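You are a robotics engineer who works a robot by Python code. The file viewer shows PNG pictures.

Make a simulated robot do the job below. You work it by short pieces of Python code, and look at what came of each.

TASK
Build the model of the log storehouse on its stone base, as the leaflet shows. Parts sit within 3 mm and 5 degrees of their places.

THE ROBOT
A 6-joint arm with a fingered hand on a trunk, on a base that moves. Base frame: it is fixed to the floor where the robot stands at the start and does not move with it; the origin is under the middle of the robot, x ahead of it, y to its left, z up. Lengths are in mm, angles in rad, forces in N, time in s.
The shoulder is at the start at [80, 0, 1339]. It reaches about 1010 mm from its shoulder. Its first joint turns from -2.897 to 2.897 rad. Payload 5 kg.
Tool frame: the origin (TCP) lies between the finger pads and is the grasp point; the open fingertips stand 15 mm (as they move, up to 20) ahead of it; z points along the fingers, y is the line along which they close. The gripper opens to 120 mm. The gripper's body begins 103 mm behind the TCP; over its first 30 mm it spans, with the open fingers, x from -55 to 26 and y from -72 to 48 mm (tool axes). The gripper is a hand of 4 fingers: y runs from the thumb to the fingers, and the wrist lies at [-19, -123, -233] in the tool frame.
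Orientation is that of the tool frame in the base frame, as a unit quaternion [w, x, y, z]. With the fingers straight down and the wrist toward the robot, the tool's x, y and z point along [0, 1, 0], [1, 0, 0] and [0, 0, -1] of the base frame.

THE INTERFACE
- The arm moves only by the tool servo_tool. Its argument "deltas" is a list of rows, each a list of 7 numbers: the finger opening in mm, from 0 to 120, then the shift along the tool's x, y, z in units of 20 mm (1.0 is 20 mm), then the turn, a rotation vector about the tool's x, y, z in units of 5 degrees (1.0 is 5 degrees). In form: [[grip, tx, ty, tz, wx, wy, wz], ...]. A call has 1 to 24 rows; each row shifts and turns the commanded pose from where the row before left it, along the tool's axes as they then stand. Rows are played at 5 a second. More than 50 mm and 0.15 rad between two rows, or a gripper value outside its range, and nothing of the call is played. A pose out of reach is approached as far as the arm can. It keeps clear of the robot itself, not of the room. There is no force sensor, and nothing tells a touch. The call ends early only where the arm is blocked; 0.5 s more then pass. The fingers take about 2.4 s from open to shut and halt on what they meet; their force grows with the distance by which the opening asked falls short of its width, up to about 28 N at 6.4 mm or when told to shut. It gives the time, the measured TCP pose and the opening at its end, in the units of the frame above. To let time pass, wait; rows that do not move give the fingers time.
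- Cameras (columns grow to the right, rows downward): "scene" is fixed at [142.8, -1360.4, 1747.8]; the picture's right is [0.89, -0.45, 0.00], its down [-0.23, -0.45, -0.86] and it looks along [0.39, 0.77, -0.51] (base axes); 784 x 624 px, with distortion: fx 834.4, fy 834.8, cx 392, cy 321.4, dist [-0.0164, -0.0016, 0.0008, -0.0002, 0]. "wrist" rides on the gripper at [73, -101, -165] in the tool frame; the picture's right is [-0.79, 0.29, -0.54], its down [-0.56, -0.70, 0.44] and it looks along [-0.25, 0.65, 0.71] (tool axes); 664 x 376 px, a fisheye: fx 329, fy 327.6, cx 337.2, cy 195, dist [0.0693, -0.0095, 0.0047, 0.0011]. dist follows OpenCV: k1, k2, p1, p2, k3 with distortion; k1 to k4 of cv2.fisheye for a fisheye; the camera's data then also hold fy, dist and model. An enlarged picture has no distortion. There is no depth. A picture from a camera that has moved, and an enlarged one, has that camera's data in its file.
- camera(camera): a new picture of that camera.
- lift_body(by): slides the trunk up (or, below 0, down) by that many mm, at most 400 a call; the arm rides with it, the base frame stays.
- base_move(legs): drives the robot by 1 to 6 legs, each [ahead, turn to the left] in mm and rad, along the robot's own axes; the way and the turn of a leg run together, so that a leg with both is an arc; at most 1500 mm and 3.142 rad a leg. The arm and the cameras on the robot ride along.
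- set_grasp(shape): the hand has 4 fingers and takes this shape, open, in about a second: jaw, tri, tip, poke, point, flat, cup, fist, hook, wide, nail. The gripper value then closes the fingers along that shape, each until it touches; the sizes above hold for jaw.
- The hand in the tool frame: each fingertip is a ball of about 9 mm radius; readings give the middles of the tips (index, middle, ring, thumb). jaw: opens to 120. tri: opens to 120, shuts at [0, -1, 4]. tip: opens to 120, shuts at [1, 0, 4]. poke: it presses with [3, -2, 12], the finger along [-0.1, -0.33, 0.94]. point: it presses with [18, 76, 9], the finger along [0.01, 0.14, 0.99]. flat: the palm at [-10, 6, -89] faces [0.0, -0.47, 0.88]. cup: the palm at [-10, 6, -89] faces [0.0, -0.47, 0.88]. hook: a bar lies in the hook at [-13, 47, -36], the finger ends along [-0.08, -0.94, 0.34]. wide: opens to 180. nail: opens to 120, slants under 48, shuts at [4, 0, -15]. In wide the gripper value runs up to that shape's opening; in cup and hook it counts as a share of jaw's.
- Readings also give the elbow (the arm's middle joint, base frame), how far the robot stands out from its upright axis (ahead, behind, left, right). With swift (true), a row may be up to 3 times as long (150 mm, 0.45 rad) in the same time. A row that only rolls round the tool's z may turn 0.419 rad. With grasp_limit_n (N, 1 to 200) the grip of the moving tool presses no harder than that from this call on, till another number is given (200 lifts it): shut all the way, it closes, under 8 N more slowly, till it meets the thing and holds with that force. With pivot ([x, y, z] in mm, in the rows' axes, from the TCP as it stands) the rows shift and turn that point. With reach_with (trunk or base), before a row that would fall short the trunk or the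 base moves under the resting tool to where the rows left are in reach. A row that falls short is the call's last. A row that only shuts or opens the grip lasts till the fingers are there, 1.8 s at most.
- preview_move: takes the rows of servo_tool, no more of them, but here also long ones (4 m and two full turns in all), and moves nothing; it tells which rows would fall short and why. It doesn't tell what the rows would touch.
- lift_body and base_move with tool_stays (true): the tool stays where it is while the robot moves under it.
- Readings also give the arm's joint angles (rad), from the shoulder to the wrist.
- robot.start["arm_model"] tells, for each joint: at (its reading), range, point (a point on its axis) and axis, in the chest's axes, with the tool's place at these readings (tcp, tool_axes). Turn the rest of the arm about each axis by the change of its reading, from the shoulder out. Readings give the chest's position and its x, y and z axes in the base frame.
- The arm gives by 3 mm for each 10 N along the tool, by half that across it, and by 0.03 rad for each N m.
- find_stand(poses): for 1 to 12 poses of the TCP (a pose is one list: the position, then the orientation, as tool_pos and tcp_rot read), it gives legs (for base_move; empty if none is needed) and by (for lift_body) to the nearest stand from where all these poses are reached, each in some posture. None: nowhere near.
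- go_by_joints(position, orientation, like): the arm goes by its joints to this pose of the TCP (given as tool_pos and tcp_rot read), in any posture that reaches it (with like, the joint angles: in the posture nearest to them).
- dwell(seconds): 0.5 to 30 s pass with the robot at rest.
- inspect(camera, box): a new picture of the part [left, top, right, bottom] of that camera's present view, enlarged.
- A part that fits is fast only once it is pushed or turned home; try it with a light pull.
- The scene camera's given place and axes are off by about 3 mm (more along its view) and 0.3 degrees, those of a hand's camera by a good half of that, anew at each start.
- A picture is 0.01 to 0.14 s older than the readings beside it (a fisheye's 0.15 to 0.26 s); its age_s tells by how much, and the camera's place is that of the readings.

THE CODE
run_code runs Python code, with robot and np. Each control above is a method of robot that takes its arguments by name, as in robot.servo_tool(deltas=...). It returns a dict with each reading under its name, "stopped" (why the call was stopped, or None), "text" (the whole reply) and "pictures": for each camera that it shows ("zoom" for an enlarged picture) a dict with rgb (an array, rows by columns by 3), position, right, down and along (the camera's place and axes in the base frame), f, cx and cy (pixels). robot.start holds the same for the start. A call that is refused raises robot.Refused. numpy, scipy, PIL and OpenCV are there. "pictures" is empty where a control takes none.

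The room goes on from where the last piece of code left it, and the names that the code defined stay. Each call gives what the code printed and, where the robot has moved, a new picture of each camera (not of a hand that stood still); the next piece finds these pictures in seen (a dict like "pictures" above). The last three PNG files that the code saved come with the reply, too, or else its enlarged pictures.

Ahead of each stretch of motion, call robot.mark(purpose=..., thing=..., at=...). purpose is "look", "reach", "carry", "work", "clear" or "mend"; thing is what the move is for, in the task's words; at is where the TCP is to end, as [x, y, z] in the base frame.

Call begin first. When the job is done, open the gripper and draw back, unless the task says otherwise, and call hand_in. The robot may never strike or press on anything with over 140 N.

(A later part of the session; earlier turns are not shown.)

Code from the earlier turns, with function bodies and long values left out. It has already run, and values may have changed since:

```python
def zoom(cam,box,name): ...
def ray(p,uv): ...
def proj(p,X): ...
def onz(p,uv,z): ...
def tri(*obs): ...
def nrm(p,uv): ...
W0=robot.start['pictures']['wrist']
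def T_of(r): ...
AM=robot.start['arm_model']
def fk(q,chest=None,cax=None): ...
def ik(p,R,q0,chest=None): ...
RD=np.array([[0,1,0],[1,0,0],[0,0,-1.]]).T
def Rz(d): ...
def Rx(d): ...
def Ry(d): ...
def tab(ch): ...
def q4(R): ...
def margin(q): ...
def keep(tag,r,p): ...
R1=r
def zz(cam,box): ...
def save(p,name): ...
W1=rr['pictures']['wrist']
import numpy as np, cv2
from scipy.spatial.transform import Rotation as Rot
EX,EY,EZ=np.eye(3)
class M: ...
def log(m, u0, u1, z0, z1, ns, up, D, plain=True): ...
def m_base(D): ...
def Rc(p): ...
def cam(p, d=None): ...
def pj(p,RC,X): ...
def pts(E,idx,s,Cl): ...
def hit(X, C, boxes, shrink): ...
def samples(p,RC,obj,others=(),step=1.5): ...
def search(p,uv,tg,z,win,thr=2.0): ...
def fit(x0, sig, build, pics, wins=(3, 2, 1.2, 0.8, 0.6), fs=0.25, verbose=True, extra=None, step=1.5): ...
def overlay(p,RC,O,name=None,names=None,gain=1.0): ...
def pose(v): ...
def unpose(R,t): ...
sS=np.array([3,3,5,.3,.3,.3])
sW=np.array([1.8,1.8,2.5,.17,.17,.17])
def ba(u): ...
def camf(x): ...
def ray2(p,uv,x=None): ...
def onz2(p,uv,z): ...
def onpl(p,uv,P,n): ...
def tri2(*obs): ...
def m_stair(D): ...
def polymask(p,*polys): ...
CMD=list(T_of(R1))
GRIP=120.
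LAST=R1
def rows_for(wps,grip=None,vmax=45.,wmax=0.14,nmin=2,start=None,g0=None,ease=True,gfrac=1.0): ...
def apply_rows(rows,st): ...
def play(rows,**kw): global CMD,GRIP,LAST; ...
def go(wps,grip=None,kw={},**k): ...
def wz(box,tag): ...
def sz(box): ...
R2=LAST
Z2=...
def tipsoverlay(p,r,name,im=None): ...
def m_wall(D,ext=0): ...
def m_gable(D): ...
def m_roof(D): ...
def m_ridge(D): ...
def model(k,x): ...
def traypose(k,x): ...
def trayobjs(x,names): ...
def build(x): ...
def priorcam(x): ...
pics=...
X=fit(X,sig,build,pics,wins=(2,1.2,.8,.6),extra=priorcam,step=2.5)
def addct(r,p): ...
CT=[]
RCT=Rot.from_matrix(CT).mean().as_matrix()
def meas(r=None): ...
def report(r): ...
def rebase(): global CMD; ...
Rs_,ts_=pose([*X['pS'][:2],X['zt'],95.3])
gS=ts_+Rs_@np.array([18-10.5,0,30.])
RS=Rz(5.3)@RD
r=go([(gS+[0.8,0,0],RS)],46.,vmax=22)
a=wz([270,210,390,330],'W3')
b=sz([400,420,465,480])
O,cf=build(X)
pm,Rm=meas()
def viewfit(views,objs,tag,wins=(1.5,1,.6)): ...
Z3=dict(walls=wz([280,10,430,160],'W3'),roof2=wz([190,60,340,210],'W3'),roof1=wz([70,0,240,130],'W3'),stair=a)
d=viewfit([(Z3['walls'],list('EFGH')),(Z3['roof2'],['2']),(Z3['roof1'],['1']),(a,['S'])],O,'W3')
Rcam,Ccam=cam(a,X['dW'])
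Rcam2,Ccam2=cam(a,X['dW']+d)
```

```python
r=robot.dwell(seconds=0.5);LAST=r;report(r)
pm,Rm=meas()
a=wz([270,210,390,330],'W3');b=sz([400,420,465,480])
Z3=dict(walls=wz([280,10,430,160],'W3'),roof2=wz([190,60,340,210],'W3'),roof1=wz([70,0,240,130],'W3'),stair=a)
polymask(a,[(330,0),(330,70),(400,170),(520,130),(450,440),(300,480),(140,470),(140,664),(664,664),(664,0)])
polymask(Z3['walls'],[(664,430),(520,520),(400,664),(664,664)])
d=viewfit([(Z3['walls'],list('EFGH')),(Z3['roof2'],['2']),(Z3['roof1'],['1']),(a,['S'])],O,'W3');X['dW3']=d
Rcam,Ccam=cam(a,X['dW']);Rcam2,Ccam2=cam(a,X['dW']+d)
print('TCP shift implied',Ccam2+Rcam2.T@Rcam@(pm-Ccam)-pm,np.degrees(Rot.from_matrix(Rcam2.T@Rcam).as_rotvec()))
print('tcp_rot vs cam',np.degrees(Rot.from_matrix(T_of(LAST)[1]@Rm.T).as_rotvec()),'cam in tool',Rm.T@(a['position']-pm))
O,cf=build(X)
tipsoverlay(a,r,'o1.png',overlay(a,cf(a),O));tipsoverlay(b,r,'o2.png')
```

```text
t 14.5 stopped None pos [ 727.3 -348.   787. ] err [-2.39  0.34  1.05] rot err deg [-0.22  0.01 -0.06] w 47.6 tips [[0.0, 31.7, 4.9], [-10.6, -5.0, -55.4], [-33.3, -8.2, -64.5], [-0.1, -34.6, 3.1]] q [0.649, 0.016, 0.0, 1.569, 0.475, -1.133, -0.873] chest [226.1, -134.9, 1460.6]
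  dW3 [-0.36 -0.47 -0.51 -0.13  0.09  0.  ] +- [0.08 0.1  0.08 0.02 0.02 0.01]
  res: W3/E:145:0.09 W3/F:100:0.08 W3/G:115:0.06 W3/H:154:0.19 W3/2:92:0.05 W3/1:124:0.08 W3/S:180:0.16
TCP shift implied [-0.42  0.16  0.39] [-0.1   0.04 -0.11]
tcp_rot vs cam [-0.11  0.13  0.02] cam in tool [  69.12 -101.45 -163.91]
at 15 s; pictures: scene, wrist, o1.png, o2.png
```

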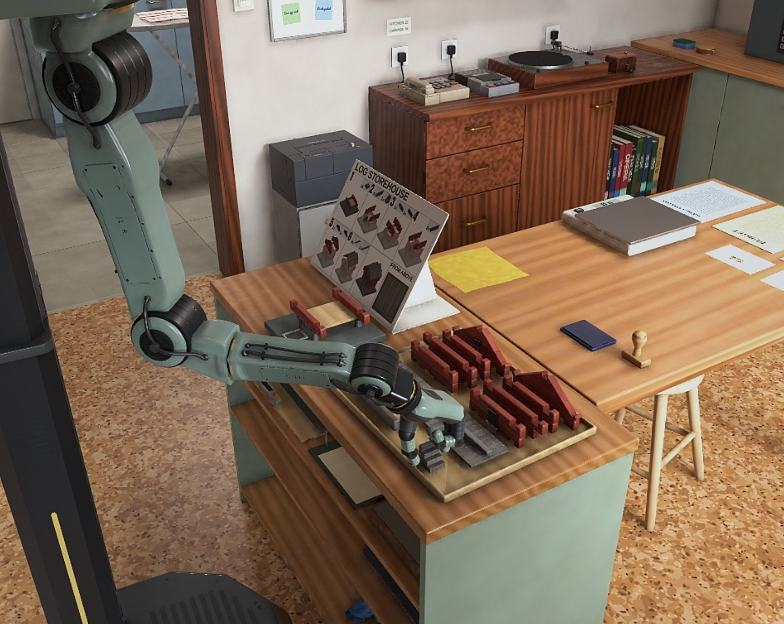

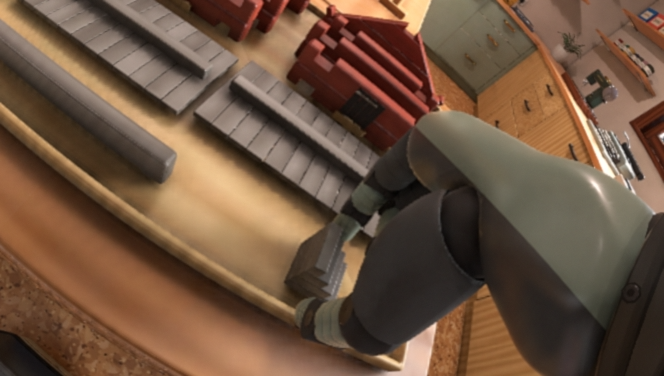

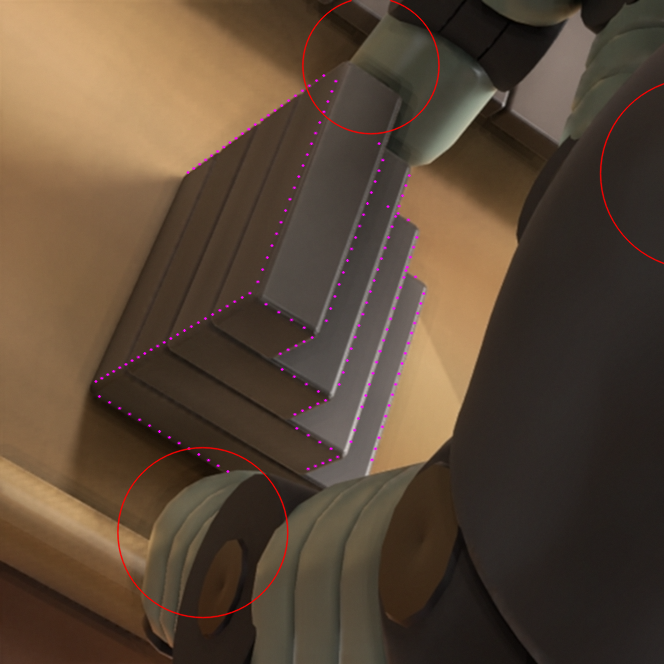

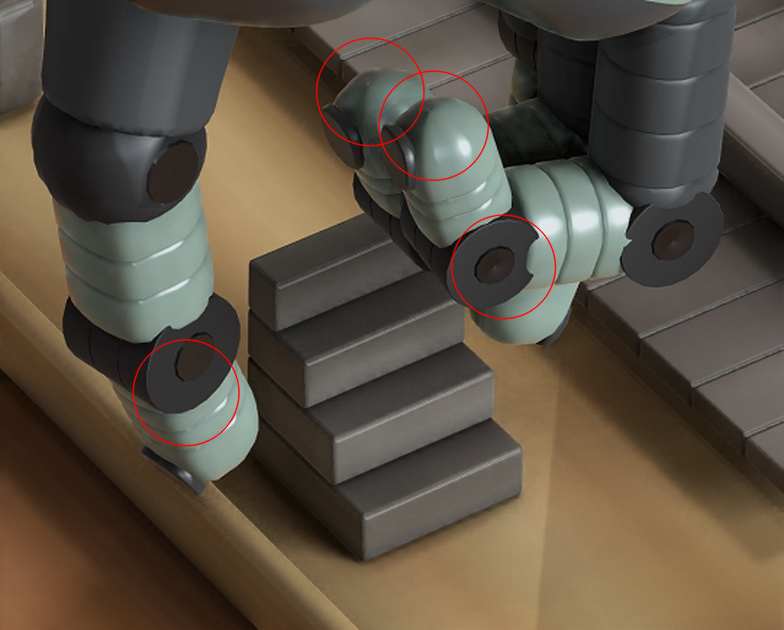

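```python
def m_stair(D):
    m=M();w=D['sw']/2;d=D['sd'];h=D['st']/4;r=1.0   # back at +x, low step at -x
    for k in range(4):
        x0=-d/2+k*d/4
        m.solid([x0,-w,k*h],[d/2,w,(k+1)*h]);x1=x0+d/4
        m.edge([x0,-w+1,(k+1)*h],[x0,w-1,(k+1)*h],-EX,EZ,r)
        for sy in (-1,1):
            m.edge([x0,sy*w,k*h],[x0,sy*w,(k+1)*h],-EX,sy*EY,r)
            m.edge([x0,sy*w,(k+1)*h],[x1,sy*w,(k+1)*h],sy*EY,EZ,r)
    m.edge([d/2,-w,4*h],[d/2,w,4*h],EX,EZ,r);m.edge([d/2,-w,0],[d/2,w,0],EX,-EZ,r);m.edge([-d/2,-w,0],[-d/2,w,0],-EX,-EZ,r)
    for sy in (-1,1):
        m.edge([d/2,sy*w,0],[d/2,sy*w,4*h],EX,sy*EY,r); m.edge([-d/2,sy*w,0],[d/2,sy*w,0],-EZ,sy*EY,r)
    return m
X.update(sw=34.,sd=36.,st=41.,qh=26.,qd=4.)
SV={'dW0':np.array([1.3,1.3,1.3,.12,.12,.12]),'dW2':np.array([2.5,2.5,2.5,.2,.2,.2])};sV=np.array([.9,.9,.9,.1,.1,.1])
def priorcam(x): return np.r_[x['dS']/(sS*1.3),x['dW']/sW,np.concatenate([x[k]/SV.get(k,sV) for k in x if k.startswith('dW') and k!='dW'])]
PICS=pics+[(Z3['walls'],list('EFGH')),(Z3['roof2'],['2']),(Z3['roof1'],['1']),(a,['S'])]
sig=dict(base=[5,5,5,1],dS=sS*10,dW=sW*10,**{k:sV*10 for k in X if k.startswith('dW') and k!='dW'},zt=3,**{'p'+k:[3,3,1] for k in 'ABCEFGSDH12Q'},sw=1,sd=1,st=1,qh=1,qt=.5,qr=.5,qd=.5,qL=1)
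X=fit(X,sig,build,PICS,wins=(1.2,.8,.6),extra=priorcam,step=2.5)
O,cf=build(X);Rs_,ts_=O['S'][1:]
CAMT=np.array([73,-101,-165.])
def tcp_cam(p,x=None):
    R,C=camf(x or X)(p);Rt=R.T@RCT;return [C-Rt@CAMT,Rt]
pc,Rcm=tcp_cam(a);print('tcp by camera',pc,'reading',pm,'cmd',CMD[0])
for nm,sa,wa in [('index',(523,300),(425,108)),('thumb',(212,437),(205,595))]:
    Y,e=tri2((b,sa),(a,wa));print(nm,Rcm.T@(Y-pc),e,'in stairs',Rs_.T@(Y-ts_))
overlay(a,cf(a),O,'o1.png');
```

```text
base [753.7  162.56 767.74   4.59] +- [0.95 0.78 1.54 0.08]
  dS [-0.88 -0.72 -9.05 -0.14 -0.14  0.33] +- [2.03 1.41 1.07 0.01 0.07 0.04]
  dW [0.63 0.99 0.78 0.03 0.11 0.  ] +- [1.1  1.06 1.33 0.07 0.07 0.08]
  dW0 [ 0.38 -0.09  0.45 -0.05  0.06 -0.04] +- [0.59 0.71 0.59 0.06 0.06 0.06]
  dW1 [-0.29  0.28  0.08  0.07  0.   -0.06] +- [0.59 0.59 0.57 0.06 0.06 0.06]
  dW2 [ 0.66  0.36  0.28  0.1  -0.11  0.12] +- [0.57 0.6  0.59 0.06 0.06 0.06]
  dW3 [ 0.17 -0.06 -0.24 -0.05  0.02  0.05] +- [0.57 0.59 0.59 0.06 0.06 0.06]
  zt 755.75 +- [1.54]
  pA [ 874.48 -106.59    5.32] +- [0.8  0.77 0.08]
  pB [ 916.18 -112.83    5.25] +- [0.79 0.78 0.08]
  pC [956.08 -99.16   5.28] +- [0.8  0.79 0.09]
  pE [ 893.82 -315.59    5.27] +- [0.79 0.77 0.09]
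  pF [ 933.65 -301.97    5.3 ] +- [0.78 0.78 0.08]
  pG [ 975.38 -308.07    5.3 ] +- [0.79 0.8  0.09]
  pS [ 729.67 -355.68   95.18] +- [0.8  0.78 0.12]
  pD [996.94 -95.16   5.23] +- [0.8  0.8  0.09]
  pH [1016.32 -304.28    5.23] +- [0.79 0.81 0.08]
  p1 [ 793.82 -114.19    5.27] +- [0.79 0.77 0.09]
  p2 [ 820.12 -306.43    4.8 ] +- [0.79 0.77 0.09]
  pQ [ 710.37 -146.82    5.26] +- [0.79 0.8  0.09]
  sw 34.06 +- [0.05]
  sd 35.42 +- [0.05]
  st 41.89 +- [0.08]
  qh 25.62 +- [0.2]
  qt 13.89 +- [0.19]
  qr 3.52 +- [0.27]
  qd 4.8 +- [0.2]
  qL 185.97 +- [0.28]
  res: S/base:492:0.10 S/base:441:0.08 S/base:140:0.05 W0/base:510:0.09 W0/base:175:0.14 W0/base:182:0.06 W0/base:170:0.05 W0/base:290:0.05 W1/base:515:0.17 W1/base:99:0.17 S/A:145:0.08 S/B:113:0.06 S/C:101:0.05 S/D:193:0.16 S/E:150:0.08 S/F:108:0.06 S/G:100:0.03 S/H:201:0.14 W1/A:92:0.18 W1/B:104:0.13 W1/C:145:0.17 W1/D:220:0.33 W1/1:55:0.10 S/S:72:0.06 S/1:168:0.08 S/Q:82:0.03 S/2:173:0.09 S/H:108:0.09 S/H:76:0.10 S/1:93:0.12 S/2:39:0.14 S/Q:36:0.03 S/F:57:0.06 W1/B:87:0.11 W2/S:87:0.07 W2/E:102:0.09 W2/F:67:0.09 W2/G:85:0.11 W2/H:142:0.19 W2/2:114:0.09 W2/E:78:0.13 W2/1:127:0.07 W2/A:95:0.12 W2/Q:40:0.03 W2/A:77:0.05 W2/B:57:0.06 W2/C:44:0.07 W2/D:60:0.17 W3/E:99:0.09 W3/F:66:0.08 W3/G:74:0.07 W3/H:124:0.21 W3/2:88:0.05 W3/1:123:0.07 W3/S:89:0.07
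tcp by camera [ 727.36 -353.55  785.76] reading [ 727.3 -348.   787. ] cmd [ 729.69 -348.34  785.95]
index [-3.42 30.57  3.61] [0.62 0.62] in stairs [ -1.14 -28.46  26.44]
thumb [ -0.79 -34.89   8.25] [2.21 2.21] in stairs [ 1.52 36.99 21.74]
at 15 s; pictures: o1.png
```

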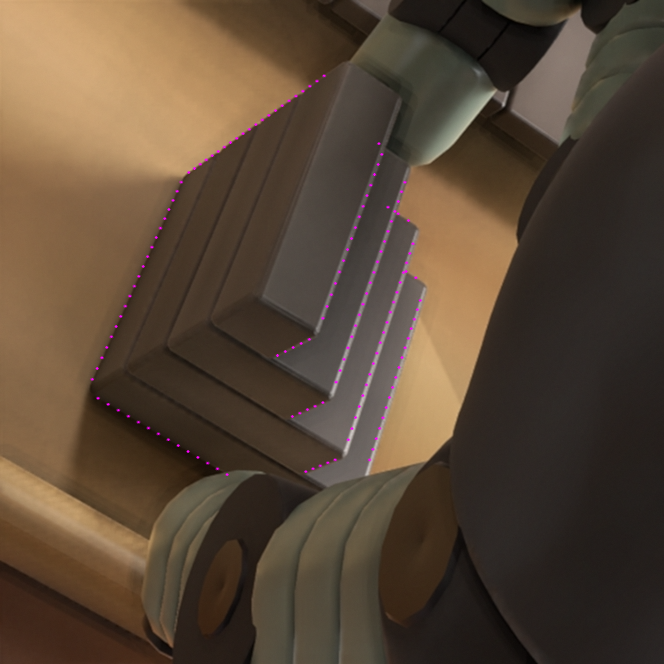

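```python
def zero(n=1): return [[float(GRIP),0,0,0,0,0,0]]*n
def rest(rows,n=2): return rows+[[rows[-1][0],0,0,0,0,0,0]]*n
def campic():
    p=robot.camera(camera='wrist')['pictures']['wrist'];p['tag']='now';return p
def report(r):
    p,R=tcp_cam(campic())
    print('t',r['time_s'],'stopped',r['stopped'],'cam tcp',p,'err',p-CMD[0],'rot err',np.degrees(Rot.from_matrix(R@CMD[1].T).as_rotvec()),'read err',np.array(r['tool_pos'])-CMD[0],'\n  w',r['gripper_width'],'tips',r['fingertips'],'q',r['joint angles'],'chest',r['chest position'])
CMD=[pc.copy(),Rcm.copy()]
gS=ts_+Rs_@np.array([8.8,-1.5,30.]);RS=Rz(5.2)@RD
rows=rows_for([(gS,RS)],46.,nmin=2)+[[20.,0,0,0,0,0,0]]
r=play(rest(rows,1),grasp_limit_n=10)
a=wz([270,210,390,330],'now');b=sz([400,420,465,480])
overlay(a,cf(a),O,'o1.png');overlay(b,cf(b),O,'o2.png');
```

```text
t 16.8 stopped None cam tcp [ 730.73 -347.35  785.34] err [ 0.36 -0.57 -0.4 ] rot err [-0.39 -0.09 -0.03] read err [-0.96  3.48  0.85] 
  w 30.3 tips [[1.4, 21.6, 4.9], [-11.3, -4.2, -64.6], [-33.4, -7.8, -72.6], [0.0, -24.6, 2.5]] q [0.632, 0.012, 0.0, 1.573, 0.468, -1.126, -0.855] chest [226.1, -134.9, 1460.6]
at 17 s; pictures: scene, wrist, o1.png, o2.png
```

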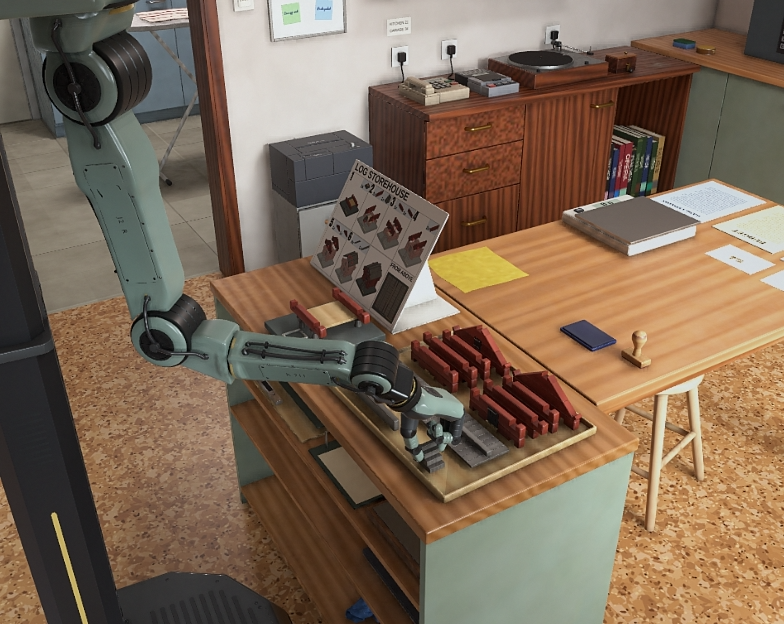

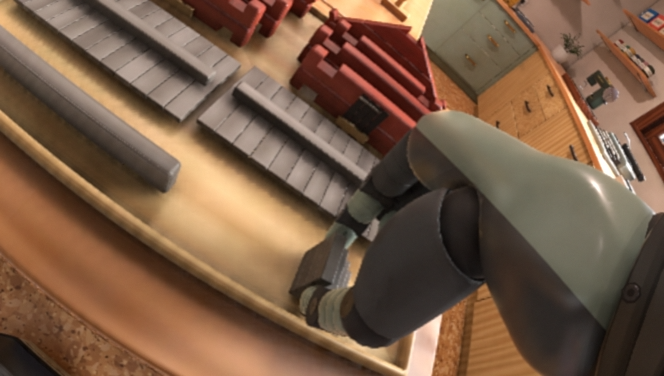

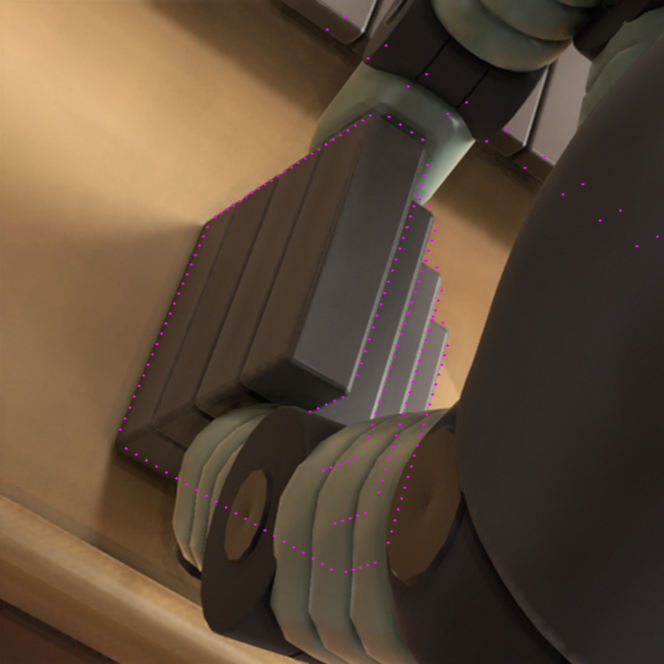

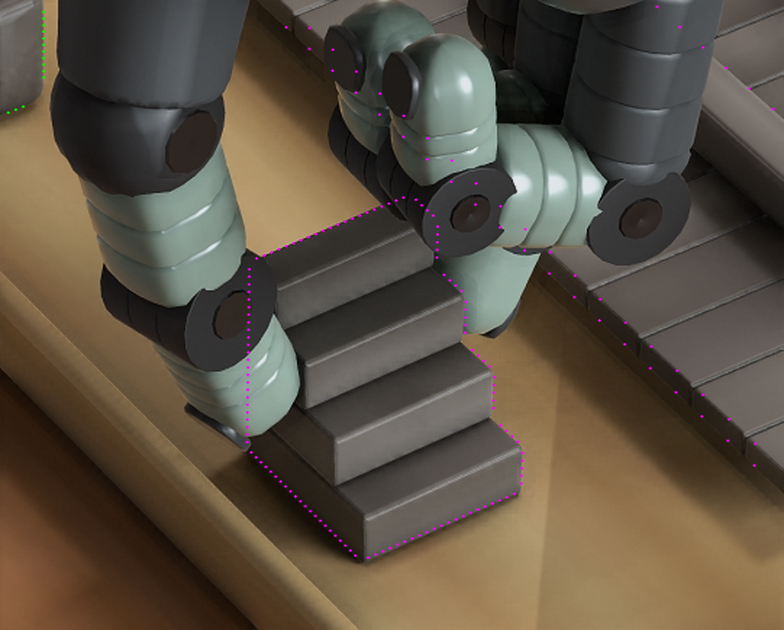

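```python
def intool(Ro,to,T): return T[1].T@Ro,T[1].T@(to-T[0])
def tool_for(Ro,to,H):
    R=Ro@H[0].T;return [to-R@H[1],R]
def house(x=0,y=0,z=0,yaw=0,roll=0):
    Rb,tb=pose(X['base']);return Rb@Rx(roll)@Rz(yaw),tb+Rb@np.array([x,y,z],float)
T=tcp_cam(campic());HELD=intool(Rs_,ts_,T)
tgt=house(-89,0,0);Tp=tool_for(*tgt,HELD);print(Tp[0])
up=np.array([0,0,1.])
Rmid=Rot.from_rotvec(.9*Rot.from_matrix(Tp[1]@CMD[1].T).as_rotvec()).as_matrix()@CMD[1]
rows=rows_for([(CMD[0]+up*25,CMD[1])],vmax=14,ease=False)
st=apply_rows(rows,CMD)
rows+=rows_for([(CMD[0]+[-5,40,80],Rz(-6)@CMD[1]),(Tp[0]+[-8,-50,75],Rmid),(Tp[0]+[-2,0,55],Tp[1]),(Tp[0]+up*16,Tp[1])],start=st,vmax=42)
rows=rest(rows);print(len(rows),robot.preview_move(deltas=rows[:24])['text'])
robot.mark(purpose='carry',thing='stairs',at=Tp[0].tolist())
r=play(rows)
```

```text
[673.29 154.28 797.33]
20 would fall short: row 14, 15, 16 (row 14: joint 5 at its end (1 is at the shoulder); short by 21.0 mm and 0.07 rad; another posture of the arm reaches the last pose; with reach_with the robot looks for a place from which the rows are in reach)
fingertips at the last pose, as now bent (base frame): [[676.0, 137.0, 810.0], [663.0, 162.0, 879.0], [640.0, 164.0, 888.0], [671.0, 183.0, 812.0]]
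t 20.2 stopped None cam tcp [673.6   63.03 871.49] err [  0.3  -91.26  58.16] rot err [-0.21 -0.19 17.16] read err [  0.01 -90.28  57.97] 
  w 30.2 tips [[1.4, 21.6, 4.9], [-10.4, -1.8, -69.7], [-33.7, -5.1, -77.5], [1.0, -24.3, 2.9]] q [-0.822, 0.14, 0.0, 1.669, -0.656, -2.012, 1.756] chest [226.0, -135.3, 1460.6]
at 20 s; pictures: scene, wrist
```

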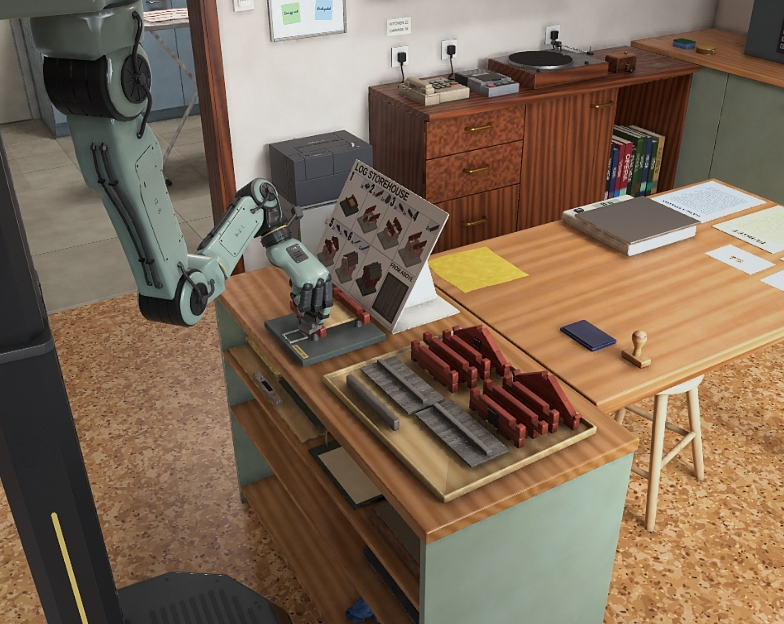

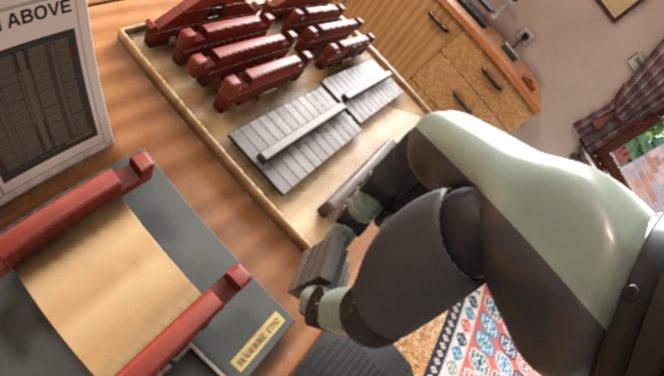

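```python
print(LAST['text'])
CMD=tcp_cam(campic())
def check(rows,chest=None,st=None,q=None):
    st=st or CMD;q=q or LAST['joint angles'];chest=chest or LAST['chest position'];out=[]
    for r_ in rows:
        st=apply_rows([r_],st);q,e=ik(st[0],st[1],q,chest);out.append(round(margin(q),2) if e<.1 else -round(e))
    return out
def fk(q,chest=None,cax=None):
    chest=np.array(LAST['chest position'] if chest is None else chest,float); cax=np.array(LAST['chest axes'] if cax is None else cax).T
    R=np.eye(3);t=np.zeros(3);pts=[]
    for i in range(7):
        a=np.array(AM['axis'][i]);p=np.array(AM['point'][i])
        pts.append(chest+cax@(R@p+t))
        if not a.any(): continue
        Ri=Rot.from_rotvec(a/np.linalg.norm(a)*(q[i]-AM['at'][i])).as_matrix()
        t=R@(p-Ri@p)+t;R=R@Ri
    return chest+cax@(R@np.array(AM['tcp'])+t),cax@R@np.array(AM['tool_axes']).T,pts
print(fk(LAST['joint angles'])[0],CMD[0])
for wp in ([-8,-35,32],[-8,-20,40]):
    rows=rest(rows_for([(Tp[0]+wp,Rz(9)@Tp[1]),(Tp[0]+up*16,Tp[1])],vmax=30))
    print([float(v) for v in check(rows)],robot.preview_move(deltas=rows)['text'])
```

```text
time_s: 20.2
tool_pos: [673.3, 64.0, 871.3]
tcp_rot: [0.001, 0.982, 0.188, -0.001]
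gripper_width: 30.2
shape: tip
fingertips: [[1.4, 21.6, 4.9], [-10.4, -1.8, -69.7], [-33.7, -5.1, -77.5], [1.0, -24.3, 2.9]]
joint angles: [-0.822, 0.14, 0.0, 1.669, -0.656, -2.012, 1.756]
elbow: [372.5, -70.9, 1061.6]
out of reach, approached as far as the arm can: row 14 (row 14: joint 5 at its end (1 is at the shoulder); short by 19.0 mm and 0.07 rad)
joints allow a turn about the tool's z of: [0.0, -3.491]
trunk travel left (down, up): [-739.0, 101.0]
robot x, y, heading: [227.0, -132.9, -0.024]
stands out: [487.0, 296.0, 385.0, 338.0]
chest position: [226.0, -135.3, 1460.6]
chest axes: [[0.9996, -0.0274, 0.0], [0.0274, 0.9996, 0.0004], [0.0, -0.0004, 1.0]]
[667.89  64.7  874.7 ] [673.6   63.03 871.49]
[0.0, 0.01, 0.01, 0.02, 0.03, 0.04, 0.04, 0.04] every row is in reach
fingertips at the last pose, as now bent (base frame): [[675.0, 134.0, 809.0], [662.0, 157.0, 883.0], [640.0, 158.0, 893.0], [671.0, 181.0, 811.0]]
[0.0, -2.0, -1.0, 0.01, 0.03, 0.04, 0.04, 0.04] would fall short: row 2 (row 2: joint 5 at its end (1 is at the shoulder); short by 12.0 mm and 0.035 rad; another posture of the arm reaches the last pose; with reach_with the robot looks for a place from which the rows are in reach)
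fingertips at the last pose, as now bent (base frame): [[675.0, 134.0, 809.0], [662.0, 157.0, 883.0], [640.0, 158.0, 892.0], [671.0, 181.0, 811.0]]
at 20 s; pictures: scene, wrist
```

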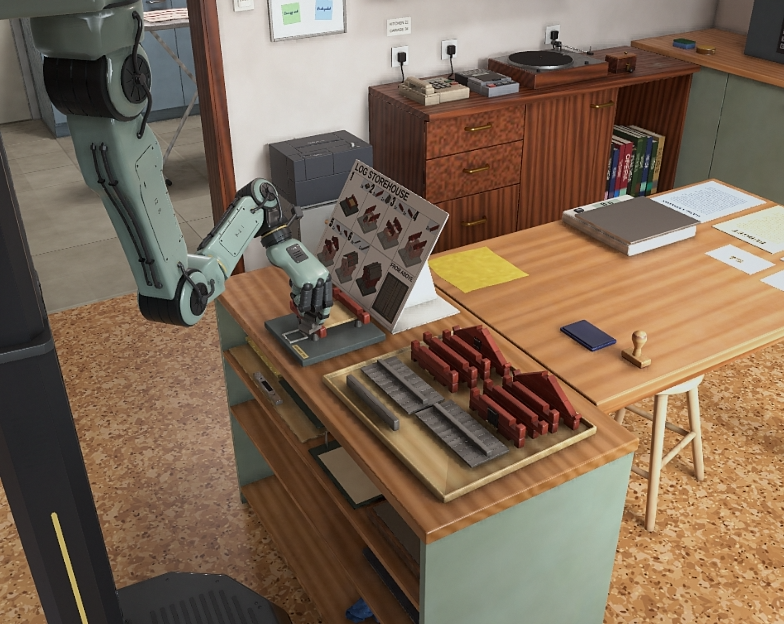

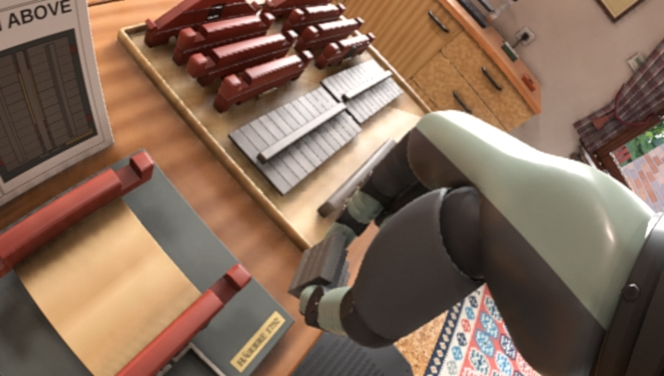

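```python
rows=rest(rows_for([(Tp[0]+[-8,-35,32],Rz(9)@Tp[1]),(Tp[0]+up*16,Tp[1])],vmax=30))
r=play(rows)
Z4=dict(st=wz([260,210,400,350],'W4'),base=wz([60,120,300,360],'W4'),tray=wz([110,0,330,150],'W4'));b=sz([275,305,345,361])
T=tcp_cam(campic());O['S']=(m_stair(X),T[1]@HELD[0],T[0]+T[1]@HELD[1]);X['dW4']=np.zeros(6);cf=camf(X)
overlay(Z4['st'],cf(Z4['st']),O,'o1.png');overlay(Z4['base'],cf(Z4['base']),O,'o2.png');overlay(b,cf(b),O,'o3.png');
```

```text
t 21.9 stopped None cam tcp [671.02 156.17 814.09] err [-2.28  1.89  0.76] rot err [ 0.11  0.04 -0.01] read err [-0.09  3.52  0.47] 
  w 30.2 tips [[1.4, 21.6, 4.9], [-10.4, -1.8, -69.7], [-33.7, -5.1, -77.5], [1.0, -24.3, 2.9]] q [-0.911, 0.41, 0.0, 1.117, -0.466, -1.981, 2.283] chest [226.0, -134.4, 1460.0]
at 22 s; pictures: scene, wrist, o1.png, o2.png, o3.png
```

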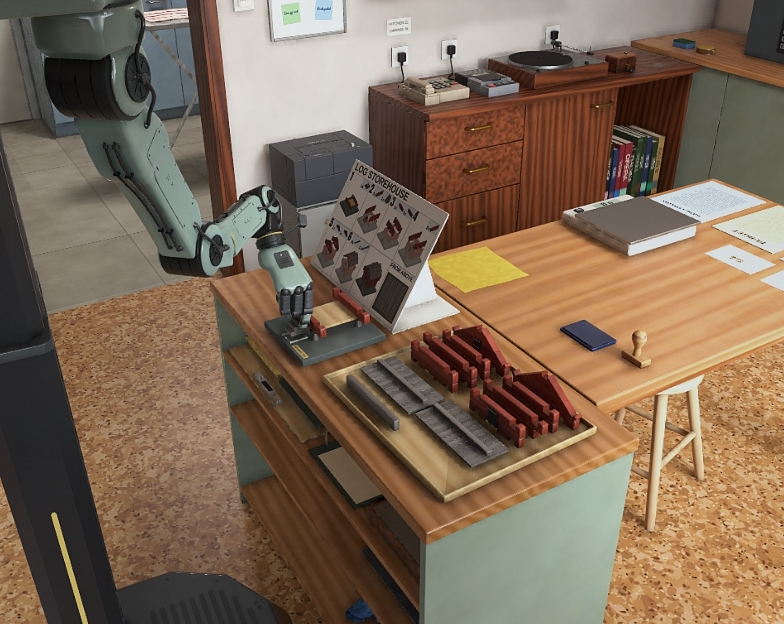

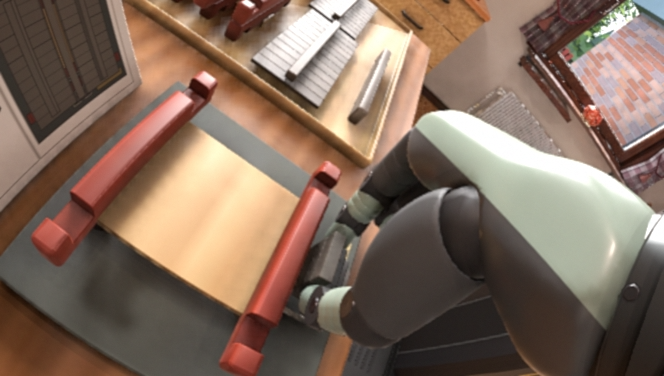

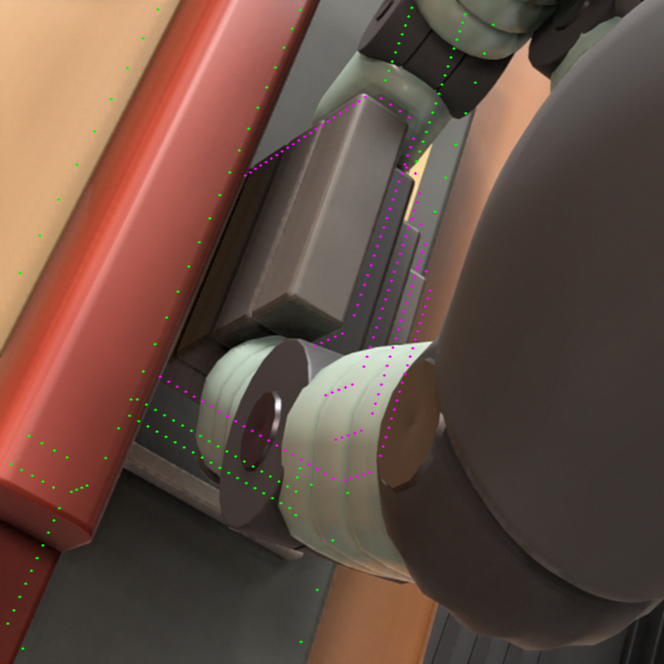

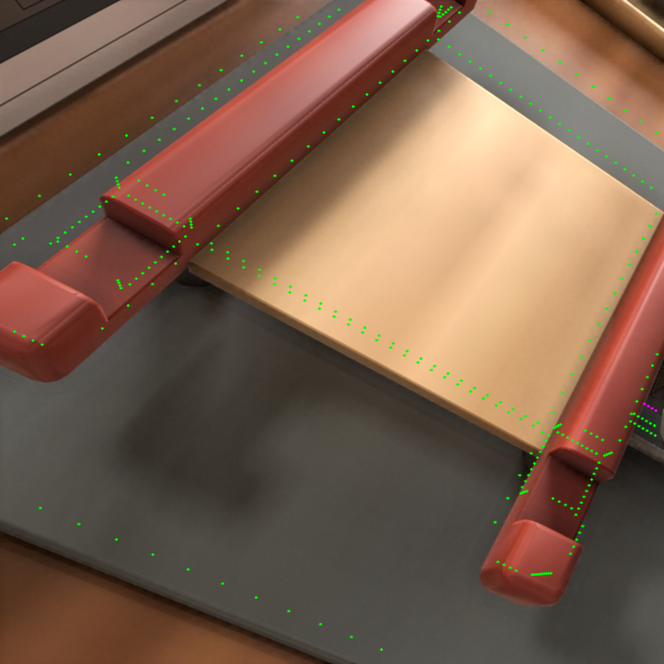

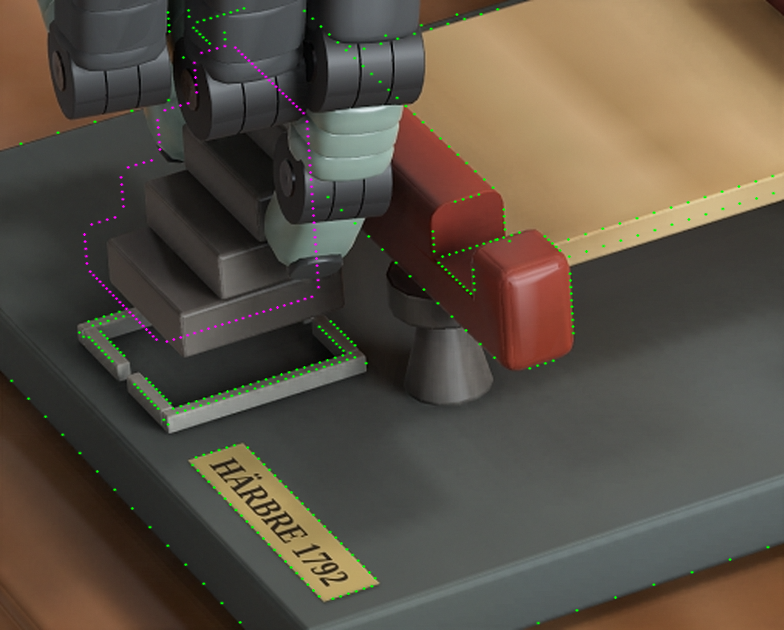

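```python
KW=np.array([[W0['f'],0,W0['cx']],[0,W0['fy'],W0['cy']],[0,0,1]]);DW=np.array(W0['dist'])
def fishmask(p,poly):
    mk=np.zeros((376,664),np.uint8)
    for q in (poly if isinstance(poly[0],list) else [poly]): cv2.fillPoly(mk,[np.array(q,np.int32)],1)
    h,w=p['rgb'].shape[:2];u,v=np.meshgrid(np.arange(0,w,2),np.arange(0,h,2))
    n=np.stack([(u-p['cx'])/p['f'],(v-p['cy'])/p['f']],-1).reshape(1,-1,2)
    d=cv2.fisheye.distortPoints(n,KW,DW)[0].round().astype(int)
    out=(d[:,0]<0)|(d[:,0]>663)|(d[:,1]<0)|(d[:,1]>375)
    m=(mk[np.clip(d[:,1],0,375),np.clip(d[:,0],0,663)]>0)|out
    p['mask']=cv2.resize(m.reshape(u.shape).astype(np.uint8),(w,h),interpolation=cv2.INTER_NEAREST)>0
HAND=[(339,224),(350,193),(370,166),(406,133),(418,113),(450,106),(500,120),(560,153),(610,173),(664,208),(664,376),(560,376),(510,337),(485,292),(440,320),(385,349),(345,342),(301,324),(296,295),(308,281),(351,283),(363,250),(376,229),(354,238)]
def coarse(items,rng=(10,10,6),st=1.0):
    """items: (pic,RC,obj,others); finds the world shift of the objects that best matches edges"""
    G=np.stack(np.meshgrid(*[np.arange(-r,r+.01,st) for r in rng],indexing='ij'),-1).reshape(-1,3);sc=np.zeros(len(G))
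    for p,RC,obj,oth in items:
        idx,s,uv,tg,z=samples(p,RC,obj,oth,3.)
        if len(idx)<5: continue
        Y,_,_=pts(obj[0].arr(),idx,s,obj[1].T@(RC[1]-obj[2]));Y=Y@obj[1].T+obj[2];n=np.c_[-tg[:,1],tg[:,0]]
        sg=max(1.,.4*st*p['f']/np.median(z));im=cv2.GaussianBlur(np.sqrt(p['rgb'].astype(np.float32))*16,(0,0),sg)
        gx=cv2.Sobel(im,cv2.CV_32F,1,0)*sg/8;gy=cv2.Sobel(im,cv2.CV_32F,0,1)*sg/8
        if 'mask' in p: gx[p['mask']]=0;gy[p['mask']]=0
        for i in range(0,len(G),500):
            u,_=pj(p,RC,(Y[None]+G[i:i+500,None]).reshape(-1,3));u=u.round().astype(int).reshape(-1,len(Y),2)
            ii=np.clip(u[...,1],0,im.shape[0]-1);jj=np.clip(u[...,0],0,im.shape[1]-1)
            g_=np.linalg.norm(gx[ii,jj]*n[None,:,0,None]+gy[ii,jj]*n[None,:,1,None],axis=2)
            sc[i:i+500]+=np.sqrt(np.minimum(g_,8)).sum(1)
    return G[sc.argmax()]
def viewfit(views,objs,tag,rng=(10,10,6),wins=(1.5,1,.6)):
    X['d'+tag]=np.zeros(6);cf=camf(X)
    sh=coarse([(p,cf(p),objs[k],[objs[j] for j in objs if j!=k]) for p,ks in views for k in ks],rng)
    X['d'+tag][:3]=cf(views[0][0])[0]@(-sh)
    y=fit(X,{'d'+tag:[2,2,2,.5,.5,.5]},lambda x:(objs,camf(x)),views,wins=wins);X['d'+tag]=y['d'+tag]
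    T=tcp_cam(views[0][0]);x0=dict(X);x0['d'+tag]=np.zeros(6);T0=tcp_cam(views[0][0],x0)
    print('  coarse',-sh,'true tcp',T[0],'- given',T[0]-T0[0],np.degrees(Rot.from_matrix(T[1]@T0[1].T).as_rotvec()));return T
Z4['b2']=wz([190,140,350,376],'W4');Z4['b3']=wz([100,60,260,220],'W4')
for p in Z4.values(): fishmask(p,HAND)
Ost={k:v for k,v in O.items() if k!='S'}
T=viewfit([(Z4['base'],['base']),(Z4['b2'],['base']),(Z4['b3'],['base']),(Z4['tray'],list('A1'))],Ost,'W4')
O['S']=(m_stair(X),T[1]@HELD[0],T[0]+T[1]@HELD[1]);cf=camf(X)
overlay(Z4['st'],cf(Z4['st']),O,'o1.png');overlay(Z4['b2'],cf(Z4['b2']),O,'o2.png');overlay(b,cf(b),O,'o3.png');
```

```text
dW4 [-0.61 -5.33  3.13  0.02  0.15 -0.02] +- [0.1  0.07 0.05 0.02 0.03 0.02]
  res: W4/base:277:0.13 W4/base:265:0.14 W4/base:133:0.10 W4/A:129:0.16 W4/1:108:0.15
  coarse [ 3. -6. -0.] true tcp [673.76 150.57 814.15] - given [ 2.74 -5.6   0.07] [-0.1   0.1  -0.04]
at 22 s; pictures: o1.png, o2.png, o3.png
```

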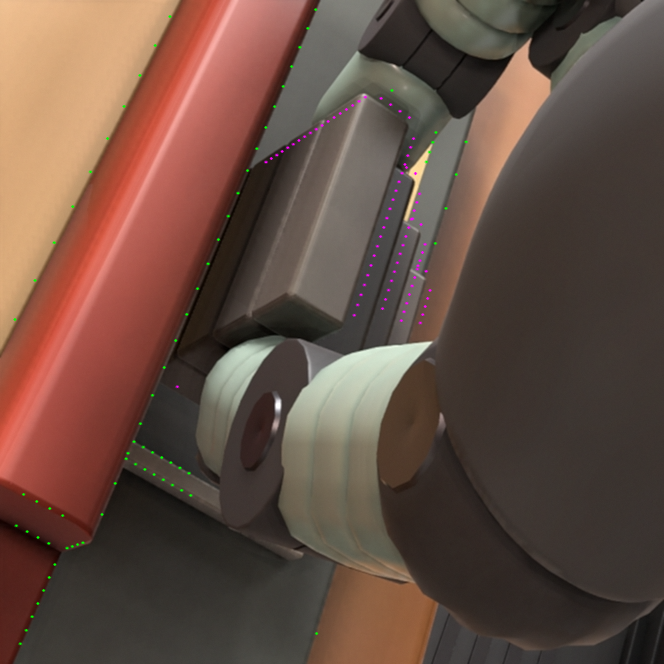

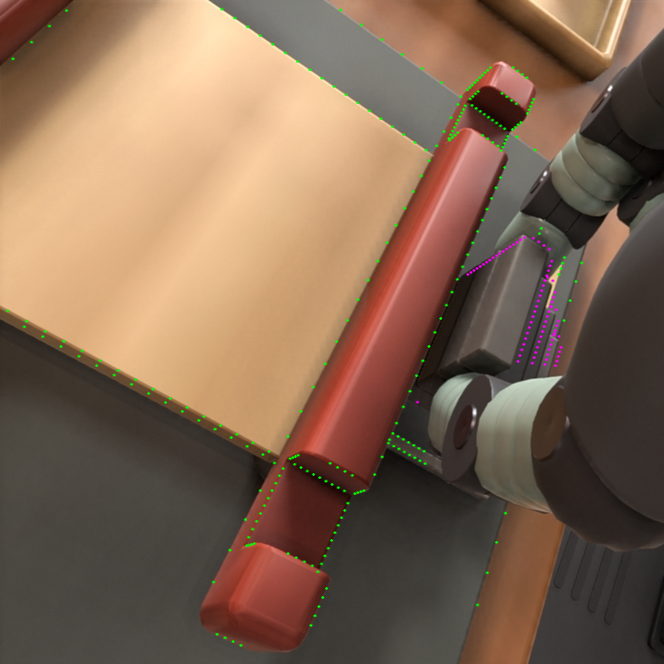

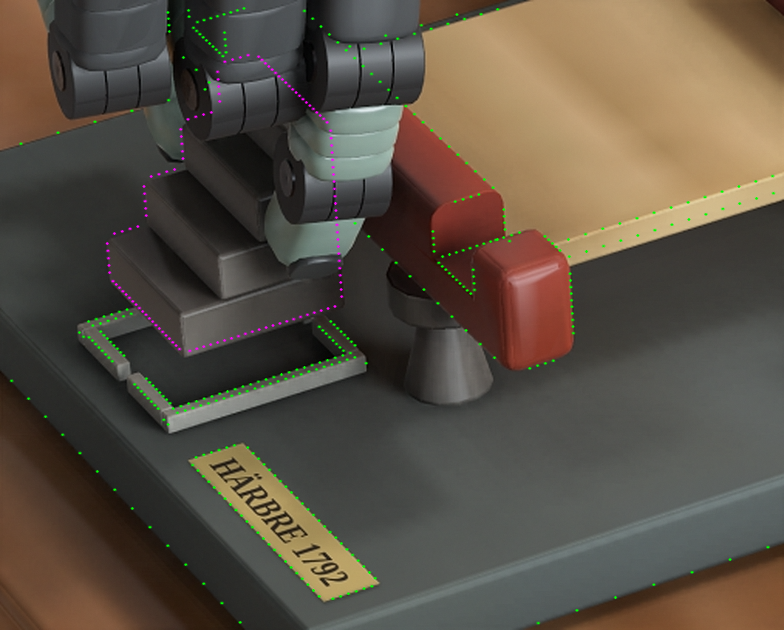

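```python
def heldfit(key,Ro,to,views,others,wins=(1.5,1,.6),sig6=(2,2,2,3,3,3),rng=None):
    m=model(key,X);cf=camf(X)
    if rng: to=to+coarse([(p,cf(p),(m,Ro,to),list(others.values())) for p in views],rng,.5)
    def bd(x): return dict(others,h=(m,Rot.from_rotvec(np.radians(x['hv'][3:])).as_matrix()@Ro,to+x['hv'][:3])),cf
    y=fit(dict(hv=np.zeros(6)),dict(hv=sig6),bd,[(p,['h']) for p in views],wins=wins)
    return bd(y)[0]['h']
def inhouse(Ro,to,ref):
    return np.r_[house()[0].T@(to-ref[1]),np.degrees(house()[0].T@Rot.from_matrix(Ro@ref[0].T).as_rotvec())]
polymask(b,[(0,0),(440,0),(420,110),(400,220),(345,285),(285,285),(258,235),(270,140),(170,135),(140,110),(0,130)])
h=heldfit('S',*O['S'][1:],[Z4['st'],b],Ost);O['S']=h
print('offset from place',inhouse(h[1],h[2],tgt))
overlay(Z4['st'],cf(Z4['st']),O,'o1.png',gain=1.5);overlay(b,cf(b),O,'o3.png',gain=1.5);
```

```text
hv [ 0.25  0.51 -1.29  1.5   0.44  0.7 ] +- [0.06 0.06 0.06 0.21 0.13 0.17]
  res: W4/h:78:0.18 S/h:64:0.19
offset from place [ 0.38 -3.23 15.55  1.55  0.46  0.66]
at 22 s; pictures: o1.png, o3.png
```

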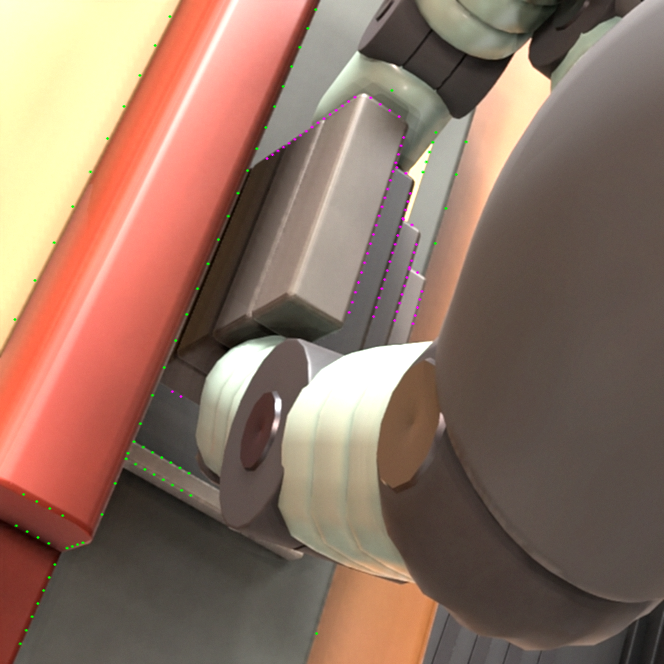

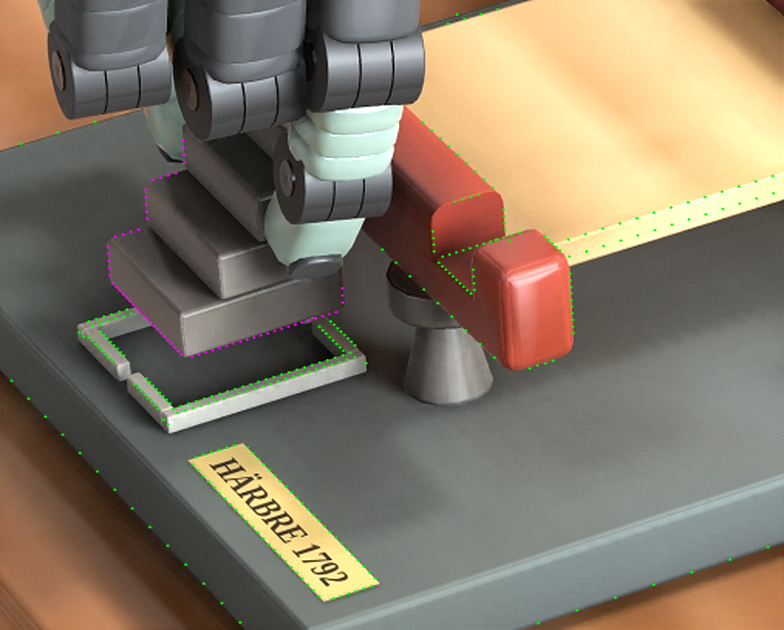

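```python
CMD=[T[0].copy(),T[1].copy()];HELD=intool(h[1],h[2],T);Tp=tool_for(*tgt,HELD)
rows=rest(rows_for([(Tp[0]+up*6,Tp[1])],vmax=8))
pv=robot.preview_move(deltas=rows)['text'];print(pv);assert pv.startswith('every')
r=play(rows)
NV=[5]
def look(boxes,statics,poly=HAND,rng=(3,3,3),guess=None):
    """boxes: list of (box,[names]); fits the wrist camera to the static parts; returns true tcp and pictures"""
    tag='W%d'%NV[0];NV[0]+=1;views=[]
    for bx,ks in boxes:
        p=wz(bx,tag);fishmask(p,poly);views.append((p,ks))
    X['d'+tag]=np.zeros(6);cf=camf(X);vs=[v for v in views if v[1]]
    T0=tcp_cam(views[0][0]);g=(CMD[0] if guess is None else guess)-T0[0]
    X['d'+tag][:3]=cf(views[0][0])[0]@g;cf=camf(X)
    sh=coarse([(p,cf(p),statics[k],[statics[j] for j in statics if j!=k]) for p,ks in vs for k in ks],rng)
    X['d'+tag][:3]=cf(views[0][0])[0]@(g-sh)
    y=fit(X,{'d'+tag:[2,2,2,.4,.4,.4]},lambda x:(statics,camf(x)),vs,wins=(1.5,1,.6));X['d'+tag]=y['d'+tag]
    T=tcp_cam(views[0][0])
    print('  ',tag,'true tcp',T[0],'- cmd',T[0]-CMD[0],np.degrees(Rot.from_matrix(T[1]@CMD[1].T).as_rotvec()),'- given',T[0]-T0[0],'- reading',T[0]-LAST['tool_pos'])
    HIST.append((tag,vs,dict(statics),LAST,[CMD[0].copy(),CMD[1].copy()]))
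    return T,[v[0] for v in views]
HIST=[]
T,vs=look([([260,210,400,350],[]),([60,120,300,360],['base']),([190,140,350,376],['base']),([100,60,260,220],['base'])],Ost)
b=sz([275,305,345,361]);polymask(b,[(0,0),(440,0),(420,130),(400,260),(345,330),(285,330),(258,280),(265,185),(170,180),(135,150),(0,170)])
h=heldfit('S',T[1]@HELD[0],T[0]+T[1]@HELD[1],[vs[0],b],Ost,sig6=(1,1,1,1,1,1));O['S']=h;cf=camf(X)
print('offset from place',inhouse(h[1],h[2],tgt))
overlay(vs[0],cf(vs[0]),O,'o1.png',gain=1.5);overlay(b,cf(b),O,'o3.png',gain=1.5);
```

```text
every row is in reach
fingertips at the last pose, as now bent (base frame): [[674.0, 138.0, 800.0], [660.0, 162.0, 874.0], [638.0, 164.0, 883.0], [671.0, 185.0, 801.0]]
t 23.0 stopped None cam tcp [669.52 157.75 804.53] err [-3.27  3.27 -0.19] rot err [0.52 0.13 0.27] read err [-1.29  5.32 -1.32] 
  w 30.2 tips [[1.4, 21.6, 4.9], [-10.4, -1.8, -69.7], [-33.7, -5.1, -77.5], [1.0, -24.3, 2.9]] q [-0.923, 0.431, 0.0, 1.045, -0.464, -1.958, 2.323] chest [225.8, -134.7, 1460.0]
  dW5 [-1.04 -3.31  2.24  0.11  0.21  0.06] +- [0.11 0.11 0.05 0.03 0.03 0.02]
  res: W5/base:244:0.15 W5/base:258:0.12 W5/base:136:0.11
   W5 true tcp [671.55 153.89 804.38] - cmd [-1.24 -0.59 -0.34] [0.3  0.19 0.19] - given [ 2.03 -3.87 -0.15] - reading [ 0.05 -5.91  0.98]
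  hv [-0.02  0.2   0.2   0.13  0.19  0.  ] +- [0.06 0.06 0.05 0.2  0.13 0.17]
  res: W5/h:73:0.15 S/h:65:0.13
offset from place [-1.39 -0.15  5.89  0.46  0.35  0.19]
at 23 s; pictures: scene, wrist, o1.png, o3.png
```

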